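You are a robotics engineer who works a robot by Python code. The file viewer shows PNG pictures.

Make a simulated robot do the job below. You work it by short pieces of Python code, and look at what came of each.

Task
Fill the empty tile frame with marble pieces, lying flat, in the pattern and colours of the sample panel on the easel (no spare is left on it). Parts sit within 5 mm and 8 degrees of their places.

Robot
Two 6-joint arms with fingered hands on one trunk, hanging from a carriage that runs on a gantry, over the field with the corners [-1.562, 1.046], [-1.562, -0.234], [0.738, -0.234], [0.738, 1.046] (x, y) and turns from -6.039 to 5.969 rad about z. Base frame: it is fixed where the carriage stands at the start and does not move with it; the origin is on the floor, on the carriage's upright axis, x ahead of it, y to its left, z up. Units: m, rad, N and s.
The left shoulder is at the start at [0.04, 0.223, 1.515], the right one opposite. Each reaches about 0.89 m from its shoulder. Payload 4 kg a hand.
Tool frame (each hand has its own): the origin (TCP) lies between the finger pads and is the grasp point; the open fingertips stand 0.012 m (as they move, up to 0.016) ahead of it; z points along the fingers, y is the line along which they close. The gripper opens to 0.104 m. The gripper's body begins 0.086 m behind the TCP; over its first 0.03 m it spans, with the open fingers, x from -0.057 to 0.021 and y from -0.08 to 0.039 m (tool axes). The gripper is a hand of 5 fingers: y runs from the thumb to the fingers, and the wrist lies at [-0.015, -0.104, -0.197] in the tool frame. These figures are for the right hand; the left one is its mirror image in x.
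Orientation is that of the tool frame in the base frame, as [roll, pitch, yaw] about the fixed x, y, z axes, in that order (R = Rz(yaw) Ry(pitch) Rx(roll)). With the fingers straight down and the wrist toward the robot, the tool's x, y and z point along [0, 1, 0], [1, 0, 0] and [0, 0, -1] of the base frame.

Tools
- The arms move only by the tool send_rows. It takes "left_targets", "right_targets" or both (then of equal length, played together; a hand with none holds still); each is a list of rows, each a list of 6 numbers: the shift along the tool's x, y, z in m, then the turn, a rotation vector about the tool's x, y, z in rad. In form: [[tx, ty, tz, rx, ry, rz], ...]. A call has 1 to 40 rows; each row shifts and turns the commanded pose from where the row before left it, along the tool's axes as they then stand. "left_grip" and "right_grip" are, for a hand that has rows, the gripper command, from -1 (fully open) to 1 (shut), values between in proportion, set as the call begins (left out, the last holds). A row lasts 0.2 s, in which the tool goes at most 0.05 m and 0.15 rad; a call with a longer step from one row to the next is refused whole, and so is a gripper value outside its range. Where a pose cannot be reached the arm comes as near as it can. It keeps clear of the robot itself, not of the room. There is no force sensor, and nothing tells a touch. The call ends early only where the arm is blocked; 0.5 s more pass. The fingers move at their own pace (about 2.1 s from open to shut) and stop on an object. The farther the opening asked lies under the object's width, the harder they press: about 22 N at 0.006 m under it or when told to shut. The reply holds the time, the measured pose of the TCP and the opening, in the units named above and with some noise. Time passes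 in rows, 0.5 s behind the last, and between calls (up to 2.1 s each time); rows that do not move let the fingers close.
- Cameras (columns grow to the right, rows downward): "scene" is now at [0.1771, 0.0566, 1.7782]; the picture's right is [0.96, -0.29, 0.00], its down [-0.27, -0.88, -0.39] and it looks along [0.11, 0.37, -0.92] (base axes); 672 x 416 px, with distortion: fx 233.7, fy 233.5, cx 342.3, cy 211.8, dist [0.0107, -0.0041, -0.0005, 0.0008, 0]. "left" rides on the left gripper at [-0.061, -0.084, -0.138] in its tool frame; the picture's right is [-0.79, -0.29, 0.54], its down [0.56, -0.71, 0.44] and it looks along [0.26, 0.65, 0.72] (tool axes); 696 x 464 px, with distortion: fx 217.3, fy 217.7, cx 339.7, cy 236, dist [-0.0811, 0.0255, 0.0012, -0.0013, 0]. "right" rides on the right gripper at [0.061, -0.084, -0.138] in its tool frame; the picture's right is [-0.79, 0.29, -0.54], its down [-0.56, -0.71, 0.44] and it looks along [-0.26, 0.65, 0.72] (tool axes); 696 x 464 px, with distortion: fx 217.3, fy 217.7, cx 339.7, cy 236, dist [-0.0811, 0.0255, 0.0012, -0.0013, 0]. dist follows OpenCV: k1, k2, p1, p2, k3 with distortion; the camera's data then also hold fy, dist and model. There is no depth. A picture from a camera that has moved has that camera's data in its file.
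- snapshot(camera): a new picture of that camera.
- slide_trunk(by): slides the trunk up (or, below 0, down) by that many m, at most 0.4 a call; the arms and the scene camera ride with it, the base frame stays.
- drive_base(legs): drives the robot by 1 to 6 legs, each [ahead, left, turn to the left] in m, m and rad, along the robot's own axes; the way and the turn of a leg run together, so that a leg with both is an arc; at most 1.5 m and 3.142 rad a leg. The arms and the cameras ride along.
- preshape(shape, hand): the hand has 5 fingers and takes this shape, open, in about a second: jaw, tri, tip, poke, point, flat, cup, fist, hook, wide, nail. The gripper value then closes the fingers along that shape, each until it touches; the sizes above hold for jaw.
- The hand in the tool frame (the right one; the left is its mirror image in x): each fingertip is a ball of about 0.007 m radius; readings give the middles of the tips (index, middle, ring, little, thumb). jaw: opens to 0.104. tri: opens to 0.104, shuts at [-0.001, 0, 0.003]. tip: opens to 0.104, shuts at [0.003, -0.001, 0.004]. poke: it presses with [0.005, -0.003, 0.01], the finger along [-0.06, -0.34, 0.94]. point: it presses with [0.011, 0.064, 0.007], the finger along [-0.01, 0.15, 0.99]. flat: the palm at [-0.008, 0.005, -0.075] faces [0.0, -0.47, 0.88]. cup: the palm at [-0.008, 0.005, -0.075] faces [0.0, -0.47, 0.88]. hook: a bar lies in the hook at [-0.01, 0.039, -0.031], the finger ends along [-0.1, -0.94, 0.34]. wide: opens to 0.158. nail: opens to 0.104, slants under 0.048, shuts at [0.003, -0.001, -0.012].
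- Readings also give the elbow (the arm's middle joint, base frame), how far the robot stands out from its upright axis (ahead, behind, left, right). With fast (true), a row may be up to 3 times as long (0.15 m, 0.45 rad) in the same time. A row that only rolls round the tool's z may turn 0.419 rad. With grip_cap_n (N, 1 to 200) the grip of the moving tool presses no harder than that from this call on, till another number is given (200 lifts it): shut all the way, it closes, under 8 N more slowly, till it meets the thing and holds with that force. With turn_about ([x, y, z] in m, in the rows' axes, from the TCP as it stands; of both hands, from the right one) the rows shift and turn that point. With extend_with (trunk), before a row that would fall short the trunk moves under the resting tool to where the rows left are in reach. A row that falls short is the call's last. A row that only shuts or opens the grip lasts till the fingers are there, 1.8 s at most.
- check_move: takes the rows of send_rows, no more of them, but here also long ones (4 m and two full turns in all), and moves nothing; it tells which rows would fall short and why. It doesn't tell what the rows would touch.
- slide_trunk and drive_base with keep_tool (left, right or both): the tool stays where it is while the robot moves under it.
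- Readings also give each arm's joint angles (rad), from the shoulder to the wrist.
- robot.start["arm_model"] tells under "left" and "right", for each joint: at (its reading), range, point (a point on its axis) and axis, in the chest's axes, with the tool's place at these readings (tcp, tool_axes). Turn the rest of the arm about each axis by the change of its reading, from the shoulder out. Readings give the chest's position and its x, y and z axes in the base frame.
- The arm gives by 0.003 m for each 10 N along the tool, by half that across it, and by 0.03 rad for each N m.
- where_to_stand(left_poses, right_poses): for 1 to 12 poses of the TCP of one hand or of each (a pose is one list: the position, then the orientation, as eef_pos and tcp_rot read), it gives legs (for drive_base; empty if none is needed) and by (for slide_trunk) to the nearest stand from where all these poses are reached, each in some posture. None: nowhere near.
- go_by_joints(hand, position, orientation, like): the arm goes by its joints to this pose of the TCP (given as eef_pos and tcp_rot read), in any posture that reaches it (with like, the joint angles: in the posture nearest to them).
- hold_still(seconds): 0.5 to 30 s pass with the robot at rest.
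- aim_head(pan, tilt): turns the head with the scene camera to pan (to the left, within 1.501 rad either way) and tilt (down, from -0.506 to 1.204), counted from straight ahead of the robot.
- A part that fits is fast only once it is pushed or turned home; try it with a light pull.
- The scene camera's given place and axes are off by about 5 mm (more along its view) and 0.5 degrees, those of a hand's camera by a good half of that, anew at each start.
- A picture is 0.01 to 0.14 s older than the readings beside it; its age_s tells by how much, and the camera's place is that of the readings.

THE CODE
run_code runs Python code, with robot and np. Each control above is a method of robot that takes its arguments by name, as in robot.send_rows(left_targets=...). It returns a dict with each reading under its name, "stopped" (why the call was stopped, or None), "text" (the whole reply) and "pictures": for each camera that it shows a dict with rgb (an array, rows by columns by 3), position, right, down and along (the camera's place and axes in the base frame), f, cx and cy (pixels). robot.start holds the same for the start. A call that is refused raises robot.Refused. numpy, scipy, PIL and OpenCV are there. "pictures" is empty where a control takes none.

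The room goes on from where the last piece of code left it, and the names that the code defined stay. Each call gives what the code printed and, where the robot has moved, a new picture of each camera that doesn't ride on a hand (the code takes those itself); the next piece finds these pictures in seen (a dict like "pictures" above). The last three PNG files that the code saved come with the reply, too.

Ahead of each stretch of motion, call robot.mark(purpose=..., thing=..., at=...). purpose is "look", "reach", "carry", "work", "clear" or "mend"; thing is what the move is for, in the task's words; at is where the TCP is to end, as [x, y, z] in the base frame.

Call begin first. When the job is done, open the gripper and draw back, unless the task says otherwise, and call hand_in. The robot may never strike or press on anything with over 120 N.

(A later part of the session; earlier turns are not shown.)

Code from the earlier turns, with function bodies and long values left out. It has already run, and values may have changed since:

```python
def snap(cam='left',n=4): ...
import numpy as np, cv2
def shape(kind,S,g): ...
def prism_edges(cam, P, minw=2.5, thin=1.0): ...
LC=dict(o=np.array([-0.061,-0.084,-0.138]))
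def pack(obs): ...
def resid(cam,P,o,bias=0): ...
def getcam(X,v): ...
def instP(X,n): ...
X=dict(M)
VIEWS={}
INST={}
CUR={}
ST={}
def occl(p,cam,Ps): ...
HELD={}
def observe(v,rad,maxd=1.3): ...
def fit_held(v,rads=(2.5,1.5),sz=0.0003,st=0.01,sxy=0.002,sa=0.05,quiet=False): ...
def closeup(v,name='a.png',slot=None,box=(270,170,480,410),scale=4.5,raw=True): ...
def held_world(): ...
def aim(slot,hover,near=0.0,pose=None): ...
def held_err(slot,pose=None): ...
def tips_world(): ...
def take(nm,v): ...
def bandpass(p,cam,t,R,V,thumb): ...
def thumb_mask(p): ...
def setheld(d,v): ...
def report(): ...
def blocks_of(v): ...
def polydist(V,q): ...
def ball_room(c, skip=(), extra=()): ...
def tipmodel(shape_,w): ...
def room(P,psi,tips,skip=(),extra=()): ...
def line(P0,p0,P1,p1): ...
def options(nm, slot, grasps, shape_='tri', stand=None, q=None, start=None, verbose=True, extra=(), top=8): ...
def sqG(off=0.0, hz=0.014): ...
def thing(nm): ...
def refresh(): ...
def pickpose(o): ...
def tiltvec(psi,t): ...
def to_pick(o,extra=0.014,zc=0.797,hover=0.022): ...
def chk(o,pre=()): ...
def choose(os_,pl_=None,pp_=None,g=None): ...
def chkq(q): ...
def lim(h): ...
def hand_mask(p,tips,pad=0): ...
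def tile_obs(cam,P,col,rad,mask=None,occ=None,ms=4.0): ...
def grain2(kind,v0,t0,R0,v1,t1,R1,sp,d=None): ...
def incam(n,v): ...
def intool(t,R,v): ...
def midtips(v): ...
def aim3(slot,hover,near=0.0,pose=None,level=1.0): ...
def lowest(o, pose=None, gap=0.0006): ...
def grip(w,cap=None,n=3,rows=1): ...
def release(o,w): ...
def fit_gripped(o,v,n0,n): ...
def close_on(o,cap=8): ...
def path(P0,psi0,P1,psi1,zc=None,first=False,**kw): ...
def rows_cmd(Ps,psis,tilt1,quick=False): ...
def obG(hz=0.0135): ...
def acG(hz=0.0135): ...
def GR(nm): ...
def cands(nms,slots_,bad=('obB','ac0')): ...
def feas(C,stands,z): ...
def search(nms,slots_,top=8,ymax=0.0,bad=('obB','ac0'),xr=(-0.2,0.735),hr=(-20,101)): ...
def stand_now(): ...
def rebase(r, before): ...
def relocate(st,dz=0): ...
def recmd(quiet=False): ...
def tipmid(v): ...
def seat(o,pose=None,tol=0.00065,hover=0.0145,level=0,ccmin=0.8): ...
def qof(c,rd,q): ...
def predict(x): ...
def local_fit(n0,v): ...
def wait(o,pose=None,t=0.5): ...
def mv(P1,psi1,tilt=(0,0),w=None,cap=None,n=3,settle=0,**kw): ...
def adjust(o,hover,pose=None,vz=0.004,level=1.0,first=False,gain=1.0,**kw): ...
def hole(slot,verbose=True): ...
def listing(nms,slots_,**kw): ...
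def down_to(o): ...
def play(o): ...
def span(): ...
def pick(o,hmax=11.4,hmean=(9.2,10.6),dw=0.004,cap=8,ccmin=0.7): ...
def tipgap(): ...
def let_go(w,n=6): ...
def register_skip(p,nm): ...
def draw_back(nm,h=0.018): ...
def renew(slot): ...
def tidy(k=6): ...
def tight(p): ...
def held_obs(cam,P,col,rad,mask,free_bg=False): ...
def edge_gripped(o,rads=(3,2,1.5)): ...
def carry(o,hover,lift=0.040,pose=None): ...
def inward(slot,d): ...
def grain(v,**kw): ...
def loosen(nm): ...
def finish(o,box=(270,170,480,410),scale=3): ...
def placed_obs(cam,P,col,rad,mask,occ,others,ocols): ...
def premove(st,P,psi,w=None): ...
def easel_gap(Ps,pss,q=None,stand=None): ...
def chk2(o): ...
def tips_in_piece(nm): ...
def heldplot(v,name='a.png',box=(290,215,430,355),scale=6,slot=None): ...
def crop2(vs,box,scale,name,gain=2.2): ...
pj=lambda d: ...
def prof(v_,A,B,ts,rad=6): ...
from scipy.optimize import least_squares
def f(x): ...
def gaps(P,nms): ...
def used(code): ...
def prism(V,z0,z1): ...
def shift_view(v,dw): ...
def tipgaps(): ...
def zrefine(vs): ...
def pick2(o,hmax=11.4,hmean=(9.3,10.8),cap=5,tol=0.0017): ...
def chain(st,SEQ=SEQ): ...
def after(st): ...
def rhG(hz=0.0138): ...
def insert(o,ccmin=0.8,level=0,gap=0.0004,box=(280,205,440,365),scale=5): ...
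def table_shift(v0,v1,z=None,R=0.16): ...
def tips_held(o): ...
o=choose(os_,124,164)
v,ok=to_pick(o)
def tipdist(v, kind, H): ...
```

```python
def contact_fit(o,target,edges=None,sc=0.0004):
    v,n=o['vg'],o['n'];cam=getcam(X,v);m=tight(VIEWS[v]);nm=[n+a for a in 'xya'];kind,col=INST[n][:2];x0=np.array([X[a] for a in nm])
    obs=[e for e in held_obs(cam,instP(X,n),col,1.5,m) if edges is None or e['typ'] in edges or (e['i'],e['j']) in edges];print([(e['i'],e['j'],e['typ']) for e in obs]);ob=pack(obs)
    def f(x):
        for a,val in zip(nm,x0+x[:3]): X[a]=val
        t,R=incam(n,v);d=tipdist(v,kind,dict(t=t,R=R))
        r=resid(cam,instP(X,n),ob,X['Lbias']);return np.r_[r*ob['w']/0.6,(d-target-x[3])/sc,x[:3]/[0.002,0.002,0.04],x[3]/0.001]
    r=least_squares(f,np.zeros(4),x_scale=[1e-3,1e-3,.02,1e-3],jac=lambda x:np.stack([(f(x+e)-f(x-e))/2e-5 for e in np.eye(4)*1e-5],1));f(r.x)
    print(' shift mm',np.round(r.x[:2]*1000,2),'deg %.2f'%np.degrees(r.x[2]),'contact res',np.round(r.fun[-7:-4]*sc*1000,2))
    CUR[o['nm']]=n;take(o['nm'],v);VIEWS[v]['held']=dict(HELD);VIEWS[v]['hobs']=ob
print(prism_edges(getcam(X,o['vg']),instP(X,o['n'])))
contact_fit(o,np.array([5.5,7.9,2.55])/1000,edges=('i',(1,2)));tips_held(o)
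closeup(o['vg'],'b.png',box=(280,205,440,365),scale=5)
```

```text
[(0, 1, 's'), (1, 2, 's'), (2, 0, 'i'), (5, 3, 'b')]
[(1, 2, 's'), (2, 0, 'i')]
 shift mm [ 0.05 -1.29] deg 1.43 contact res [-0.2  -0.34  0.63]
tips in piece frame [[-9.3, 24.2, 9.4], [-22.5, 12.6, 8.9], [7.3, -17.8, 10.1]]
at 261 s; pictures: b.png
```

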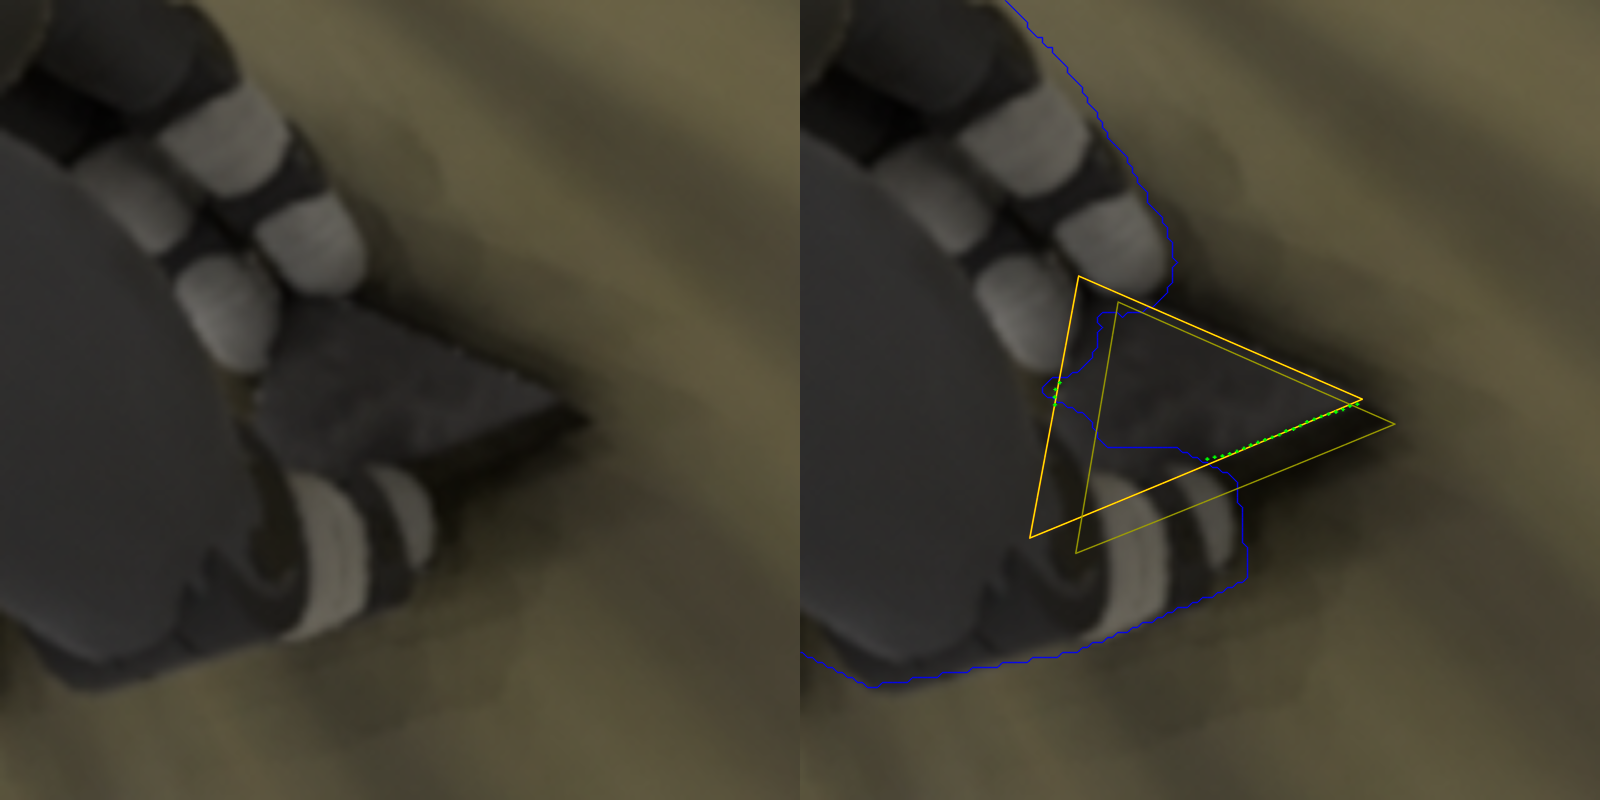

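```python
o['pose']=inward(o['slot'],0.0005);hole(o['slot'])
v,e,cc=carry(o,0.0155,pose=o['pose']);print(play(o),cc)
closeup(v,'a.png',slot=o['slot'],box=(280,205,440,365),scale=5)
```

```text
aL ['E', 'rim', 'C'] offset mm [ 0.06 -0.09] deg -0.31 play 2.17 mm
L156 t 264.7 res 0.16 n1612 dv [-0.3  0.5 -0.7  0.2 -0.9 -0.9] true-cmd [ 1.6  -2.38  0.3 ] -0.04deg tilt [-1.5 -3.3]
 grain: tips moved [ 0.2 -0.   0.2] rest mm [-0.38 -0.12  0.07] deg [-0.56  0.49 -1.62] corr 0.95 n884 sd [ 0.2  0.1  0.3 15.8 11.6  7. ]
 +edges: rest mm [-0.33 -0.1   0.1 ] deg [-0.52  0.3  -1.43] res 0.24 n26 sd [ 0.2  0.1  0.3 15.5 11.   5.9]
 held vs aL dx,dy mm [-0.16 -3.07] deg -1.44 bottom corners over floor [16.1 15.9 16.4]
-0.0015615477479181857 0.9549108923993617
at 265 s; pictures: scene, a.png
```

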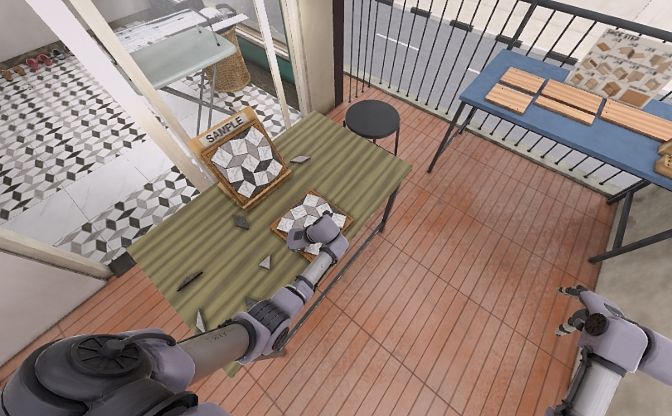

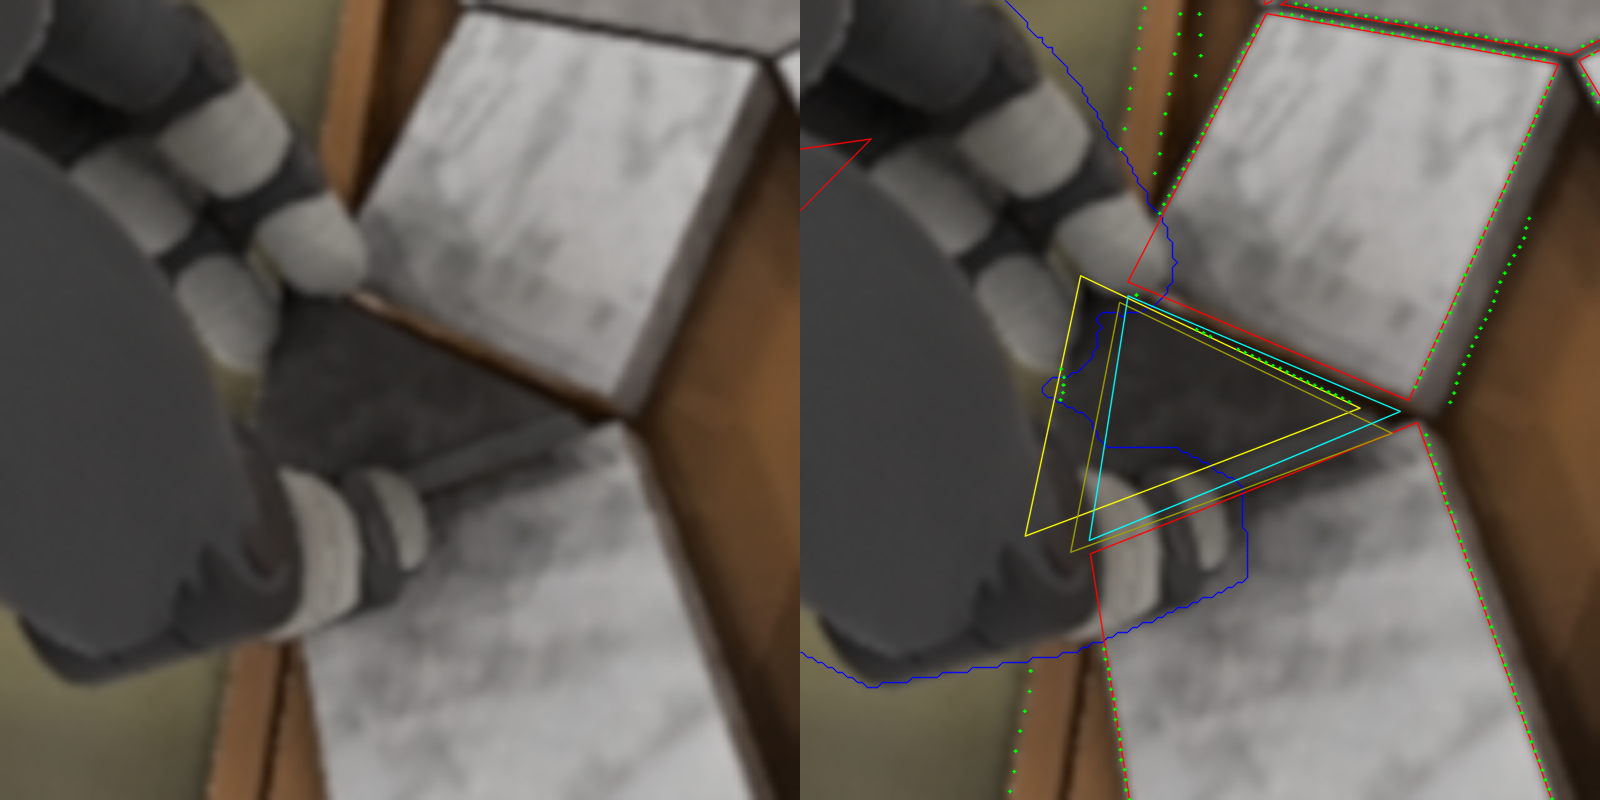

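```python
v,e,cc=adjust(o,0.0142,o['pose'],level=0,gain=0.92);assert cc>0.8
insert(o)
```

```text
L157 t 265.5 res 0.16 n1588 dv [-0.4  1.7  0.1 -0.  -1.1 -0.8] true-cmd [ 1.34 -2.14 -0.34] -0.05deg tilt [-1.5 -3.8]
 grain: tips moved [ 0.2 -0.   0.2] rest mm [-0.41  0.19  0.09] deg [-0.86 -0.17 -1.3 ] corr 0.96 n876 sd [ 0.2  0.1  0.3 16.2 11.6  7.5]
 +edges: rest mm [-0.45  0.18  0.06] deg [-0.98 -0.17 -1.24] res 0.35 n30 sd [ 0.2  0.1  0.3 16.  11.   6.8]
 held vs aL dx,dy mm [-0.32  0.2 ] deg 0.06 bottom corners over floor [13.7 13.  13.8]
 held vs aL dx,dy mm [-0.32  0.2 ] deg 0.06 bottom corners over floor [13.7 13.  13.8]
 play 1.94
L158 t 266.5 res 0.17 n1618 dv [-0.3  0.7 -0.2 -0.1 -1.3 -0.5] true-cmd [ 0.6  -1.75 -0.69] 0.03deg tilt [-1.4 -4.2]
 grain: tips moved [ 0.2 -0.   0.2] rest mm [-0.48  0.26  0.1 ] deg [-0.6   0.2  -0.91] corr 0.96 n885 sd [ 0.2  0.1  0.3 14.5 10.3  6.3]
 +edges: rest mm [-0.52  0.26  0.07] deg [-0.73  0.24 -0.88] res 0.19 n28 sd [ 0.2  0.1  0.3 14.1  9.5  5.9]
 held vs aL dx,dy mm [-0.99  0.58] deg 0.46 bottom corners over floor [ 9.7  9.4 10.1]
 play 1.63 tip gaps [array([0.16, 5.97, 0.61]), array([0.21, 5.73, 0.56])]
at 267 s; pictures: scene, b.png
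```

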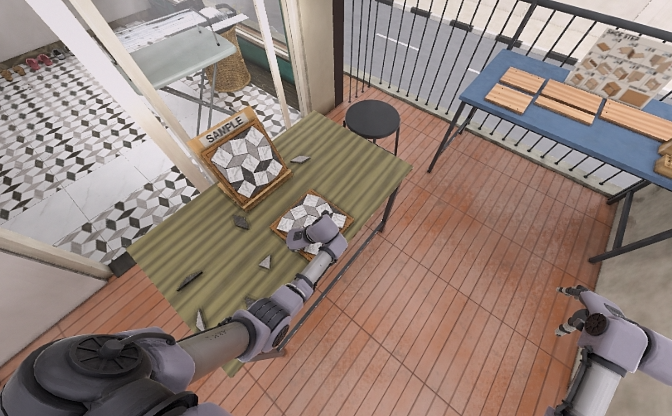

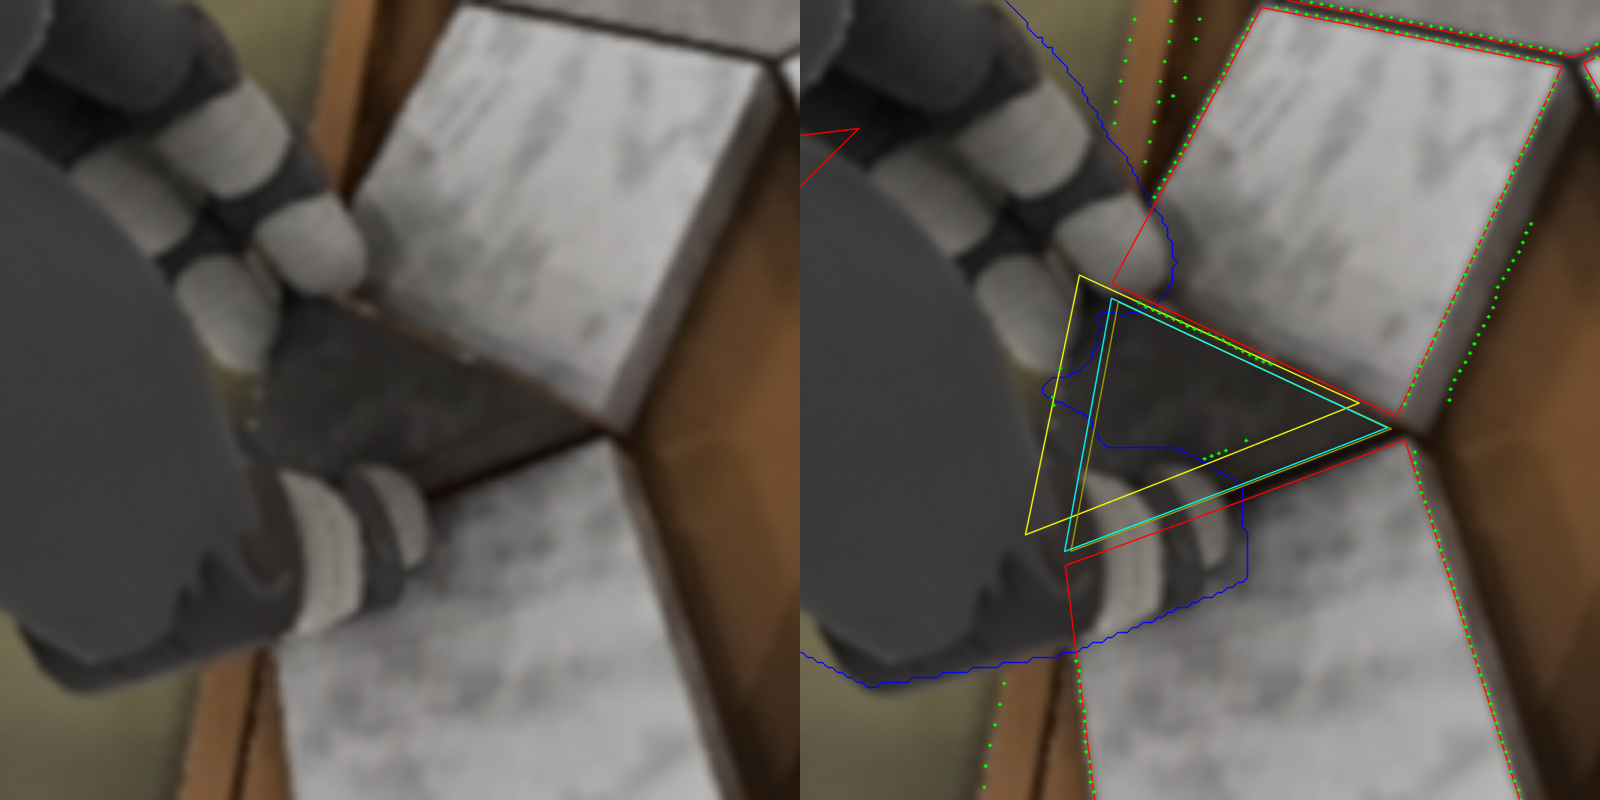

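```python
release(o,0.036);closeup(ST['v'],'b.png',slot=o['slot'],box=(280,205,440,365),scale=5)
```

```text
L159 t 267.9 res 0.18 n1654 dv [-0.4  0.7 -0.2 -0.1 -1.6 -0.6] true-cmd [ 0.42 -1.58 -0.76] 0.02deg tilt [-1.  -4.1]
 moved on release mm [ 0.58 -0.76] deg 0.40 corr 0.85 n892
 free fit: height mm -0.90 (1.77) tilt deg [-4.  2.] [2.3 1.7] corr 0.85
at 268 s; pictures: scene, b.png
```

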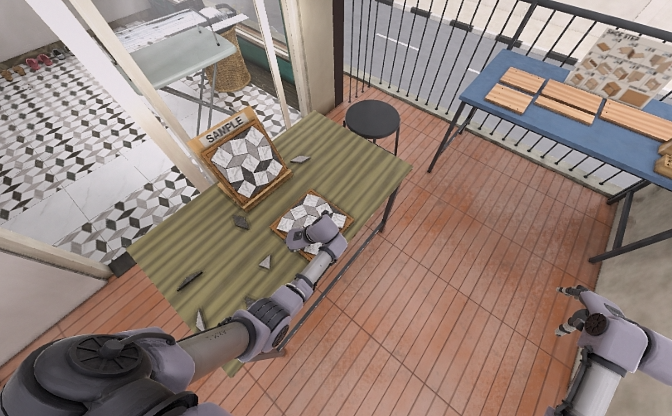

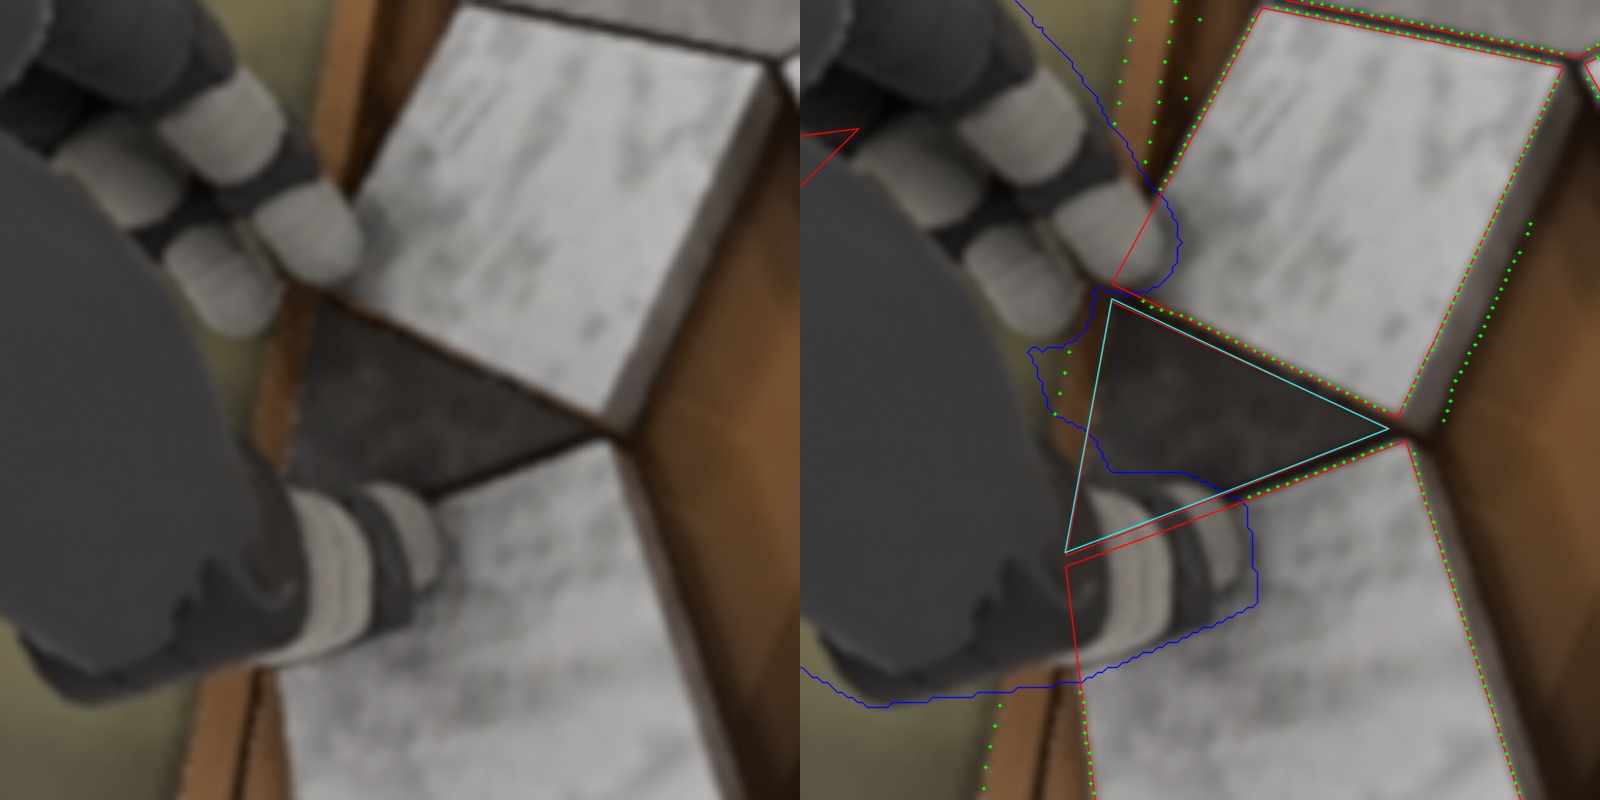

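```python
finish(o,box=(270,190,450,380),scale=4.4);import shutil;shutil.copy('a.png','b.png')
recmd()
os_=options('og1','oL',obG(0.0138),top=3);o=choose(os_,0,161);assert chk2(o)
v,ok=to_pick(o);o['vh']=v;print(ok);tips_in_piece(o['nm'])
closeup(v,'a.png',box=(250,150,500,410),scale=3.3)
```

```text
L160 t 268.9 res 0.16 n1652 dv [-0.1  0.2 -0.3  0.6 -0.2  0.2] true-cmd [-1.79 -0.85 -0.97] 0.01deg tilt [-0.9 -4.8]
 since release mm [0.18 0.35] deg -0.84 corr 0.82 n864
s11 A dx,dy mm [0.31 0.2 ] deg -0.33
s02 B dx,dy mm [-0.66  0.56] deg -0.32
s00 C dx,dy mm [ 0.43 -0.47] deg -0.26
s10 D dx,dy mm [-0.69 -0.22] deg -0.56
s21 G dx,dy mm [0.3  0.57] deg -0.05
s01 E dx,dy mm [-0.6   0.84] deg -0.30
s12 H dx,dy mm [0.18 0.3 ] deg -0.04
s20 F dx,dy mm [ 0.23 -0.51] deg -0.24
LR rd3 dx,dy mm [-1.75 -0.62] deg -1.66
aT ag2 dx,dy mm [-0.47 -0.5 ] deg -0.91
s22 I dx,dy mm [-0.15 -0.16] deg 0.02
oR od3 dx,dy mm [ 0.75 -0.46] deg -1.53
UR rg3 dx,dy mm [0.08 0.91] deg -0.70
aR ag3 dx,dy mm [1.12 0.63] deg 0.40
oT od2 dx,dy mm [0.28 0.03] deg -0.83
UL rg1 dx,dy mm [0.71 0.29] deg -0.87
aL ad1 dx,dy mm [ 0.52 -0.28] deg 0.40
 command frame shifted [ 0.1 -0.1 -0.  -0.2 -0.1  0.1]
0 og1 oL obA pick 161 place 0 travel 12.2 margin 0.05 sv 0.081 step 0.30 ['370.9', 'rim', '0'] ['-7.0', 'E', '9.6']
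easel gap (np.float64(0.152), 10)
17 every row is in reach
L161 t 272.2 res 0.17 n210 dv [ 0.4 -0.8 -0.4 -0.5  0.6 -1.5] true-cmd [0.88 0.   0.93] -0.45deg tilt [-0.4  3.5]
 piece vs map mm [0.22 0.41] deg 0.04 points 70 res 0.12
True
tips in piece frame mm (index, middle, thumb) [[24.5, -8.8, 34.0], [24.6, 9.5, 35.6], [-22.8, -1.0, 33.6]]
at 272 s; pictures: scene, b.png, a.png
```

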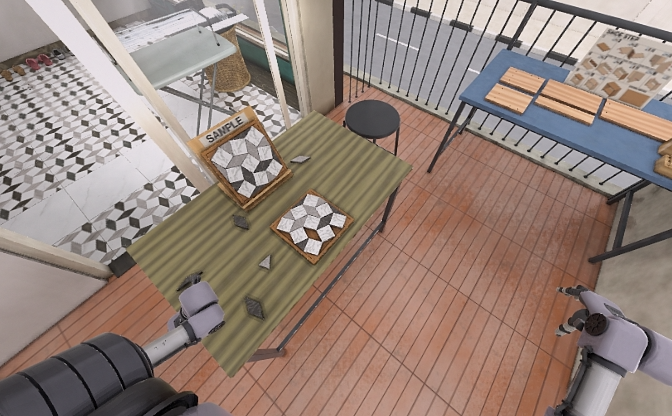

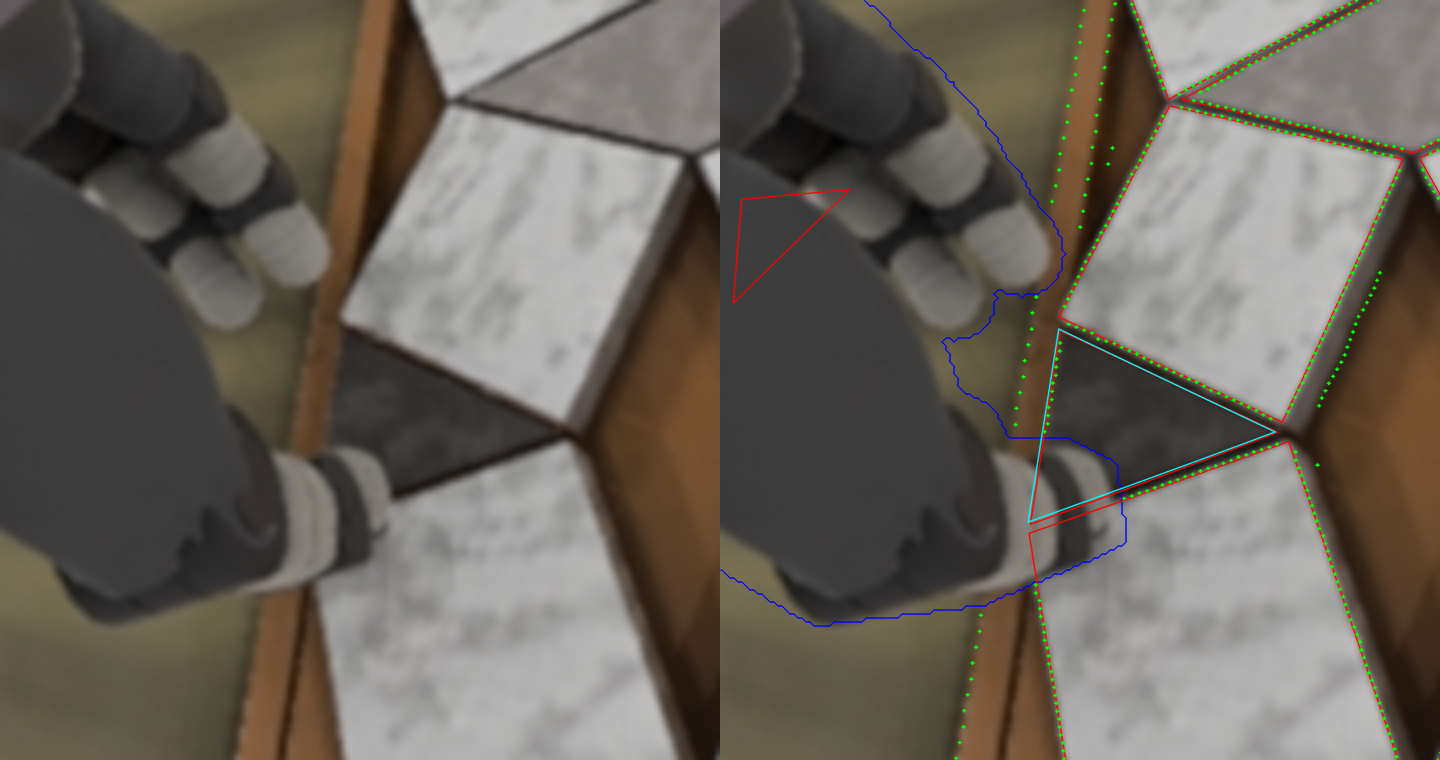

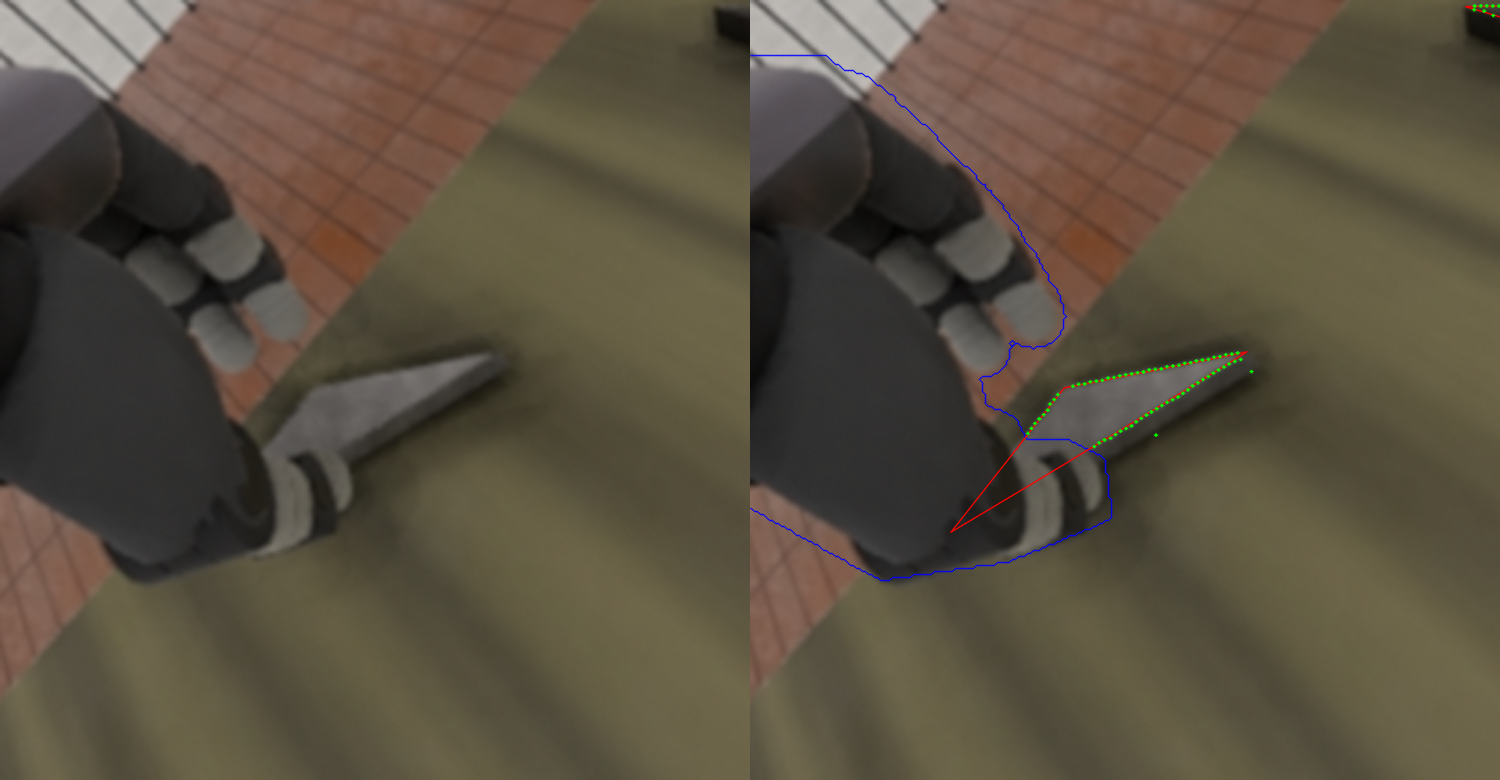

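```python
for v_ in ('L106','L107','L108','L134','L135','L136','L153','L154','L155','L160','L161'):
    print(v_,(np.array(VIEWS[v_]['rd']['left_fingertips'])[[0,1,4]]*1000).round(1).tolist(),VIEWS[v_]['rd']['left_grip_width'])
print(ST['TR'][2],pickpose(o),ST['TP'])
```

```text
L106 [[-8.5, 25.3, 3.6], [9.8, 24.0, 4.1], [0.4, -24.8, 3.0]] 0.0333
L107 [[-8.5, 25.3, 3.6], [9.8, 24.0, 4.1], [0.4, -24.8, 3.0]] 0.0333
L108 [[-7.6, 14.4, 5.1], [10.1, 15.5, 4.2], [0.8, -16.8, 2.2]] 0.0138
L134 [[-7.8, 24.2, 4.2], [10.2, 23.8, 4.4], [-0.6, -25.5, 3.4]] 0.0336
L135 [[-7.8, 24.2, 4.2], [10.2, 23.8, 4.4], [-0.6, -25.5, 3.4]] 0.0336
L136 [[-6.8, 13.2, 4.3], [9.6, 13.2, 4.5], [-0.6, -19.6, 2.3]] 0.0133
L153 [[-8.5, 29.9, 3.2], [9.8, 29.1, 4.4], [0.2, -29.7, 2.6]] 0.046
L154 [[-8.5, 29.9, 3.2], [9.8, 29.1, 4.4], [0.2, -29.7, 2.6]] 0.046
L155 [[-6.9, 21.7, 3.9], [10.4, 18.6, 4.4], [0.5, -22.8, 2.4]] 0.0275
L160 [[-8.7, 24.7, 4.1], [10.1, 25.2, 4.3], [0.2, -26.6, 2.5]] 0.0364
L161 [[-7.8, 23.3, 3.6], [10.5, 23.3, 1.9], [-0.3, -24.1, 3.0]] 0.033
[-0.00286393  0.0194198  -0.99980732] (array([-0.07476187,  0.34693496,  0.76001062]), np.float64(2.806502342878031)) [-0.07382979  0.34657472  0.78332029]
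at 272 s; pictures: none, as the robot has not moved
```

```python
o['G']=o['G'][:4]+(0.0135,)
vs=[o['vh']];v,e=down_to(o);vs.append(v);h=zrefine(vs);tips_in_piece('og1');print(ST['rd']['left_fingertips'],ST['TP'][2]-X['zt'])
```

```text
L162 t 273.4 res 0.16 n203 dv [-0.4 -0.3  0.8 -0.1  0.8 -1.6] true-cmd [-0.02  0.03  0.18] -0.38deg tilt [-1.   2.3]
 at grasp: error in tool axes mm [0.02 1.02 1.15] tips over base [ 9.2 10.9  8.9]
L161 L162 n 12790 corr mm/mrad [ 0.24 -0.09  0.01 -0.02 -1.22 -1.  ] sd [0.1  0.12 0.11] rms 0.0052
 tips over table [ 9.2 10.9  8.9]
tips in piece frame mm (index, middle, thumb) [[26.6, -8.7, 9.2], [26.6, 9.6, 10.9], [-20.8, -1.2, 8.9]]
[[-0.0078, 0.0233, 0.0036], [0.0105, 0.0233, 0.0019], [0.0263, -0.008, -0.056], [0.0422, -0.0094, -0.062], [-0.0003, -0.0241, 0.003]] 0.012375285608808628
at 273 s; pictures: scene
```

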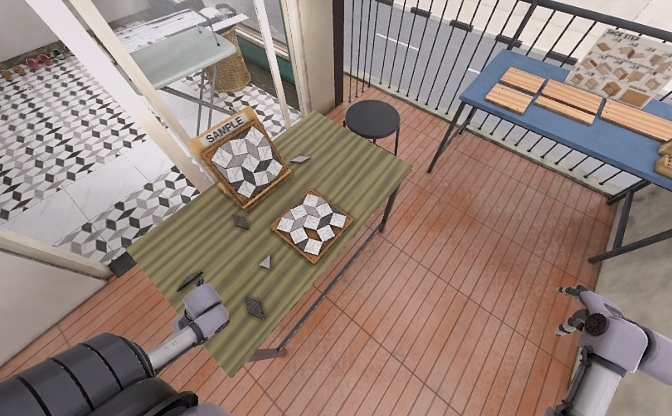

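```python
o['G']=o['G'][:4]+(0.0136,)
v,e=down_to(o);vs.append(v);h=zrefine(vs);tips_in_piece('og1');hT=ST['TP'][2]-X['zt'];print(hT)
assert 0.0128<hT<0.0143 and np.abs(e[:2]).max()<0.002
v=close_on(o,5);vs.append(v);zrefine(vs);print(' span less nominal %.1f'%((span()-0.014-o['G'][3])*1000))
edge_gripped(o);tips_held(o);closeup(v,'a.png',box=(280,205,440,365),scale=5)
```

```text
L163 t 274.4 res 0.15 n208 dv [ 0.6  0.7 -0.3  1.  -0.3 -1.2] true-cmd [-0.22  0.15 -0.28] -0.28deg tilt [-1.   2.8]
 at grasp: error in tool axes mm [-0.06  0.22  0.47] tips over base [10.  11.7  9.7]
L161 L163 n 12835 corr mm/mrad [ 0.22 -0.1  -0.02  1.35 -0.34 -0.78] sd [0.11 0.12 0.11] rms 0.0050
L162 L163 n 11284 corr mm/mrad [-0.12  0.04 -0.06  0.85  0.35 -0.26] sd [0.12 0.12 0.11] rms 0.0025
 tips over table [10.  11.6  9.6]
tips in piece frame mm (index, middle, thumb) [[25.8, -8.7, 10.0], [25.8, 9.6, 11.6], [-21.6, -1.3, 9.6]]
0.013106173311200786
L164 t 276.1 res 0.20 n135 dv [ 0.7  0.2  0.3  0.7  0.1 -1.2] true-cmd [-0.07 -0.49  0.37] -0.27deg tilt [-1.3  2.5]
 w 0.0152 tips [[-0.0071, 0.0146, 0.0029], [0.0094, 0.0144, 0.0039], [0.0005, -0.0164, 0.0021]] over base [11.2 10.2 11.4]
 moved by grip (grain) mm [0.18 1.56] deg -0.09 corr 0.30 n539 sd [ 0.25  0.33 16.54]
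L161 L164 n 15404 corr mm/mrad [-0.05  0.67 -0.74  0.46 -1.4  -2.01] sd [0.1  0.11 0.11] rms 0.0051
L162 L164 n 13824 corr mm/mrad [-0.36  0.66 -0.7   1.22  0.09 -0.6 ] sd [0.11 0.11 0.11] rms 0.0028
L163 L164 n 13992 corr mm/mrad [-0.22  0.62 -0.66  0.37 -0.32 -0.38] sd [0.11 0.11 0.11] rms 0.0026
 tips over table [10.7  9.6 10.8]
 span less nominal -0.7
 moved by grip (edges) mm [ 0.38 -0.96] deg 0.10 res 0.13 n63 sd [0.2  0.28 5.19]
tips in piece frame [[17.4, -8.3, 10.7], [17.2, 8.2, 9.6], [-13.6, -0.7, 10.8]]
at 276 s; pictures: scene, a.png
```

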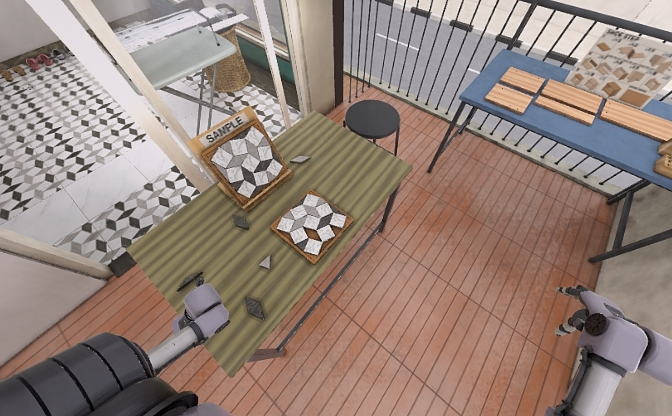

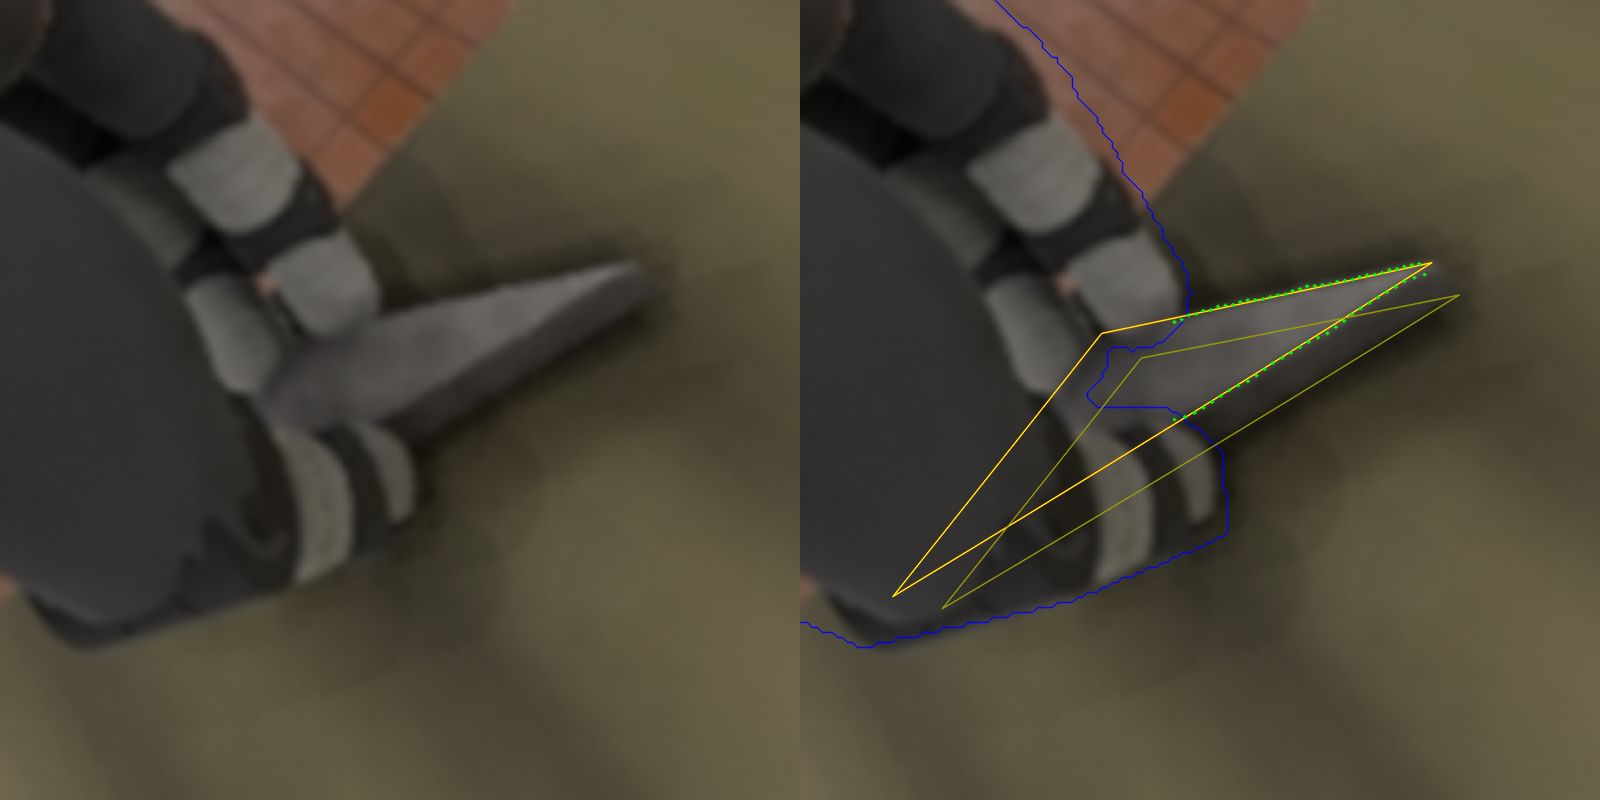

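```python
p1=snap('left',6);VIEWS['tmp']=p1;crop2(['L164','tmp'],(320,230,420,330),8,'a.png')
a=VIEWS['L164']['f32'].mean(2);b=p1['f32'].mean(2);b=b*a.mean()/b.mean();print(np.abs(a-b)[230:330,320:420].mean(),np.abs(cv2.GaussianBlur(a-b,(0,0),1))[230:330,320:420].max());del VIEWS['tmp']
print(np.round(tipdist('L164','ob',HELD)*1000,1))
```

```text
0.36300242 0.63978404
[8.  9.3 4.3]
at 276 s; pictures: a.png
```

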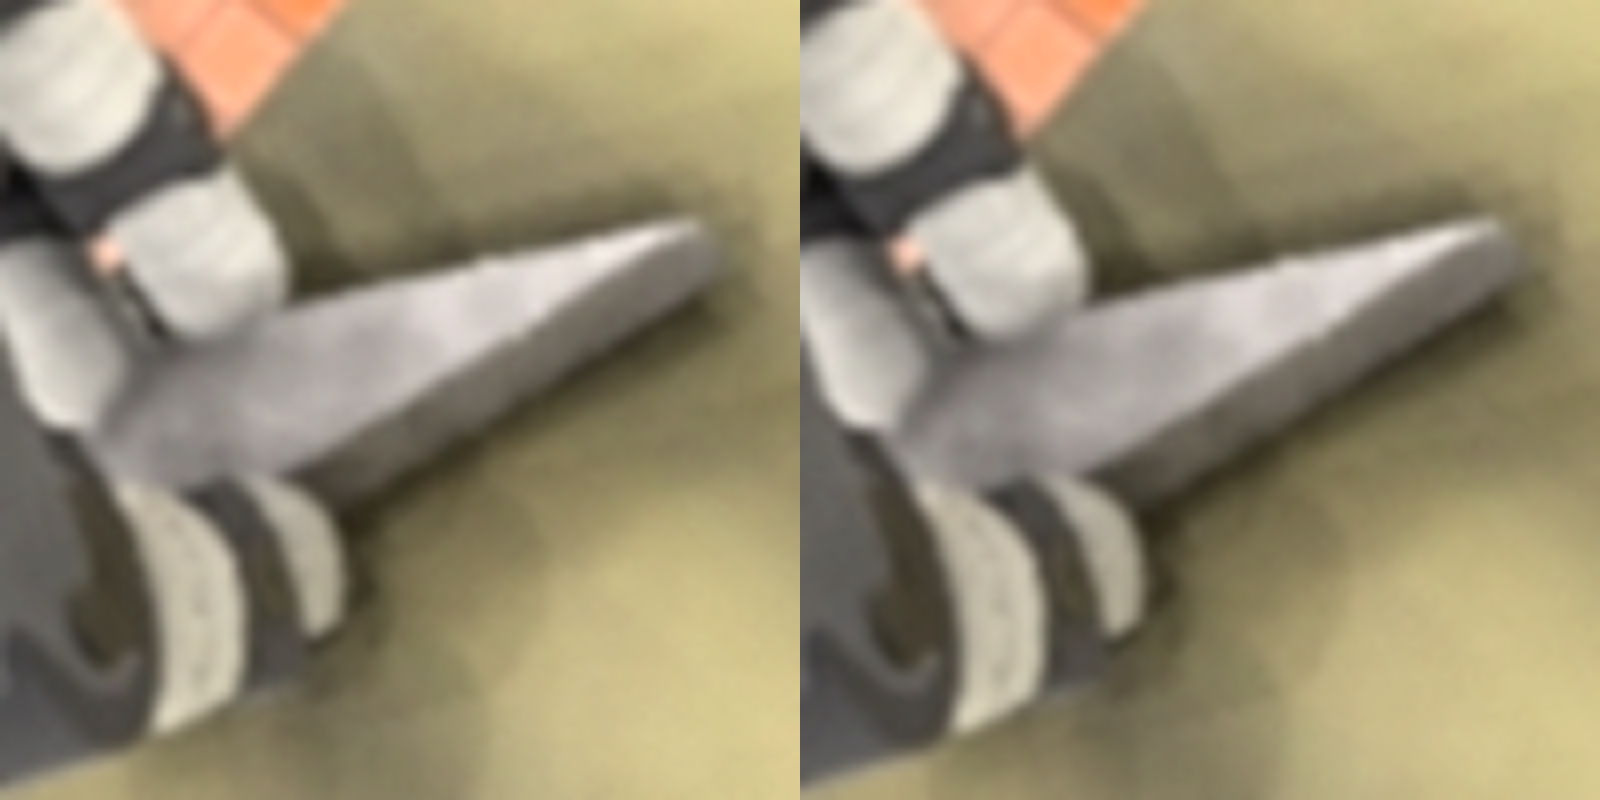

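```python
o['pose']=inward(o['slot'],0.0004);hole(o['slot'])
v,e,cc=carry(o,0.0155,pose=o['pose']);print(play(o),cc)
closeup(v,'a.png',slot=o['slot'],box=(280,205,440,365),scale=5)
```

```text
oL ['B', 'rim', 'E'] offset mm [-0.68  0.53] deg -0.07 play 1.58 mm
L165 t 282.3 res 0.15 n870 dv [-1.1 -0.3 -0.3  1.   0.9  0.8] true-cmd [-1.   -2.13 -0.91] -0.21deg tilt [-2.3 -1.4]
 grain: tips moved [ 0.2 -0.9  0.2] rest mm [ 0.68 -0.22  0.09] deg [ 0.62 -0.14  0.04] corr 0.86 n485 sd [ 0.3  0.2  0.3 22.  23.7 18.1]
 +edges: rest mm [ 0.61 -0.24  0.09] deg [ 0.76 -0.51 -0.46] res 0.14 n54 sd [ 0.3  0.2  0.3 21.  21.3 12.4]
 held vs oL dx,dy mm [-0.9  -1.58] deg -0.40 bottom corners over floor [14.8 15.4 14.1]
0.0007481828674096675 0.864397906275589
at 282 s; pictures: scene, a.png
```

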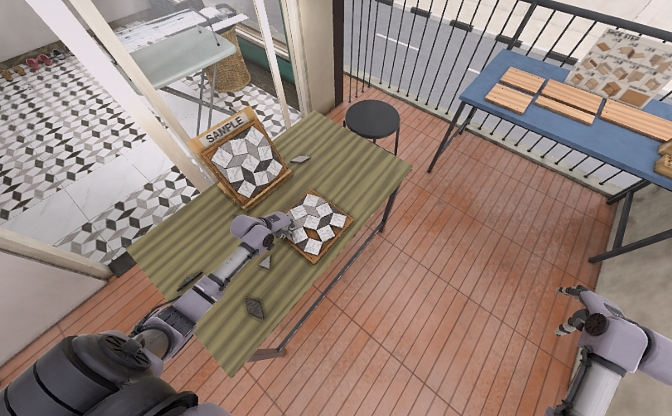

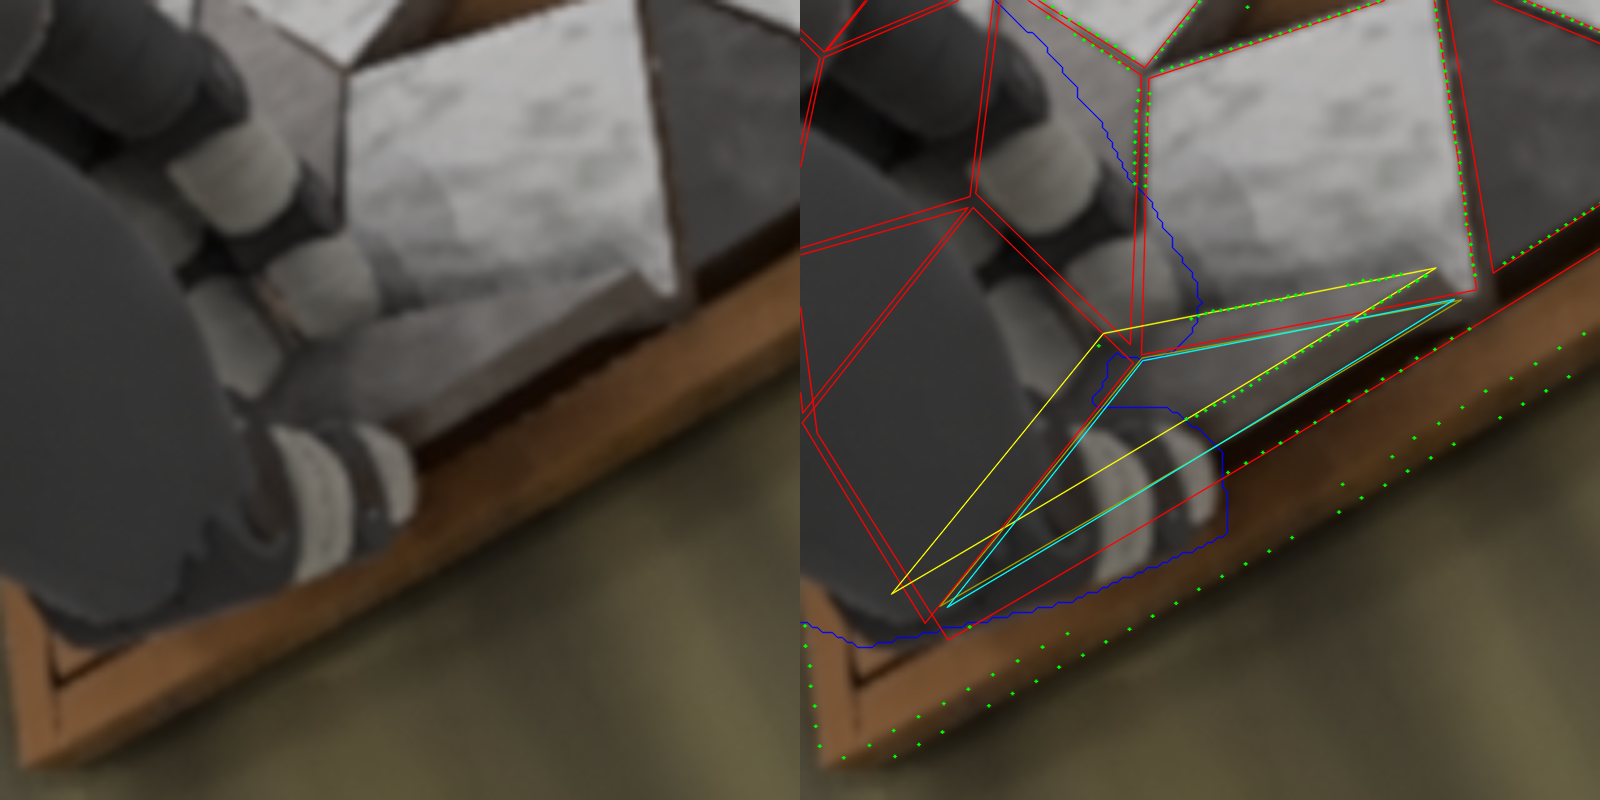

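```python
v,e,cc=adjust(o,0.0140,o['pose'],level=0,gain=0.85);assert cc>0.8
insert(o)
```

```text
L166 t 283.1 res 0.15 n887 dv [-0.1  0.8  0.3  1.3  0.  -0. ] true-cmd [-0.04 -2.47 -0.18] -0.13deg tilt [-2.9 -1.1]
 grain: tips moved [ 0.2 -0.9  0.2] rest mm [ 0.84 -0.17  0.13] deg [ 0.78 -0.31 -0.31] corr 0.89 n484 sd [ 0.3  0.2  0.3 22.1 23.6 17.9]
 +edges: rest mm [ 0.76 -0.18  0.13] deg [ 0.93 -0.7  -0.61] res 0.17 n57 sd [ 0.3  0.2  0.3 21.1 21.7 12.4]
 held vs oL dx,dy mm [ 1.   -0.49] deg -0.14 bottom corners over floor [14.9 15.6 13.9]
 held vs oL dx,dy mm [ 1.   -0.49] deg -0.14 bottom corners over floor [14.9 15.6 13.9]
 play 0.34
L167 t 283.8 res 0.16 n895 dv [ 0.2 -0.1  1.3 -0.6 -1.4 -0.1] true-cmd [ 0.26 -2.25  0.12] -0.13deg tilt [-2.2 -1.8]
 grain: tips moved [ 0.2 -0.9  0.2] rest mm [ 0.86 -0.17  0.12] deg [ 0.95 -0.16 -0.45] corr 0.91 n480 sd [ 0.3  0.2  0.3 22.  23.7 17. ]
 +edges: rest mm [ 0.75 -0.2   0.12] deg [ 0.99 -0.49 -0.63] res 0.22 n57 sd [ 0.2  0.2  0.3 21.  21.6 12.2]
 held vs oL dx,dy mm [0.51 0.08] deg -0.05 bottom corners over floor [14.5 15.3 13.6]
 play 0.80
L168 t 284.9 res 0.15 n865 dv [-0.7  0.1 -0.2 -0.9  0.3  0.6] true-cmd [-0.2  -2.3  -0.98] -0.17deg tilt [-3.6 -0.9]
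 grain: tips moved [ 0.2 -0.9  0.2] rest mm [ 0.87 -0.21  0.12] deg [ 1.   -0.32 -0.42] corr 0.91 n482 sd [ 0.3  0.2  0.3 21.7 23.6 17. ]
 +edges: rest mm [ 0.77 -0.2   0.11] deg [ 1.08 -0.5  -0.66] res 0.19 n52 sd [ 0.2  0.2  0.3 20.8 21.4 12.2]
 held vs oL dx,dy mm [-0.27  0.01] deg -0.09 bottom corners over floor [8.8 9.7 7.7]
 play 1.55 tip gaps [array([-0.8 , -0.32,  7.06]), array([-0.76, -0.28,  7.02])]
at 285 s; pictures: scene, b.png
```

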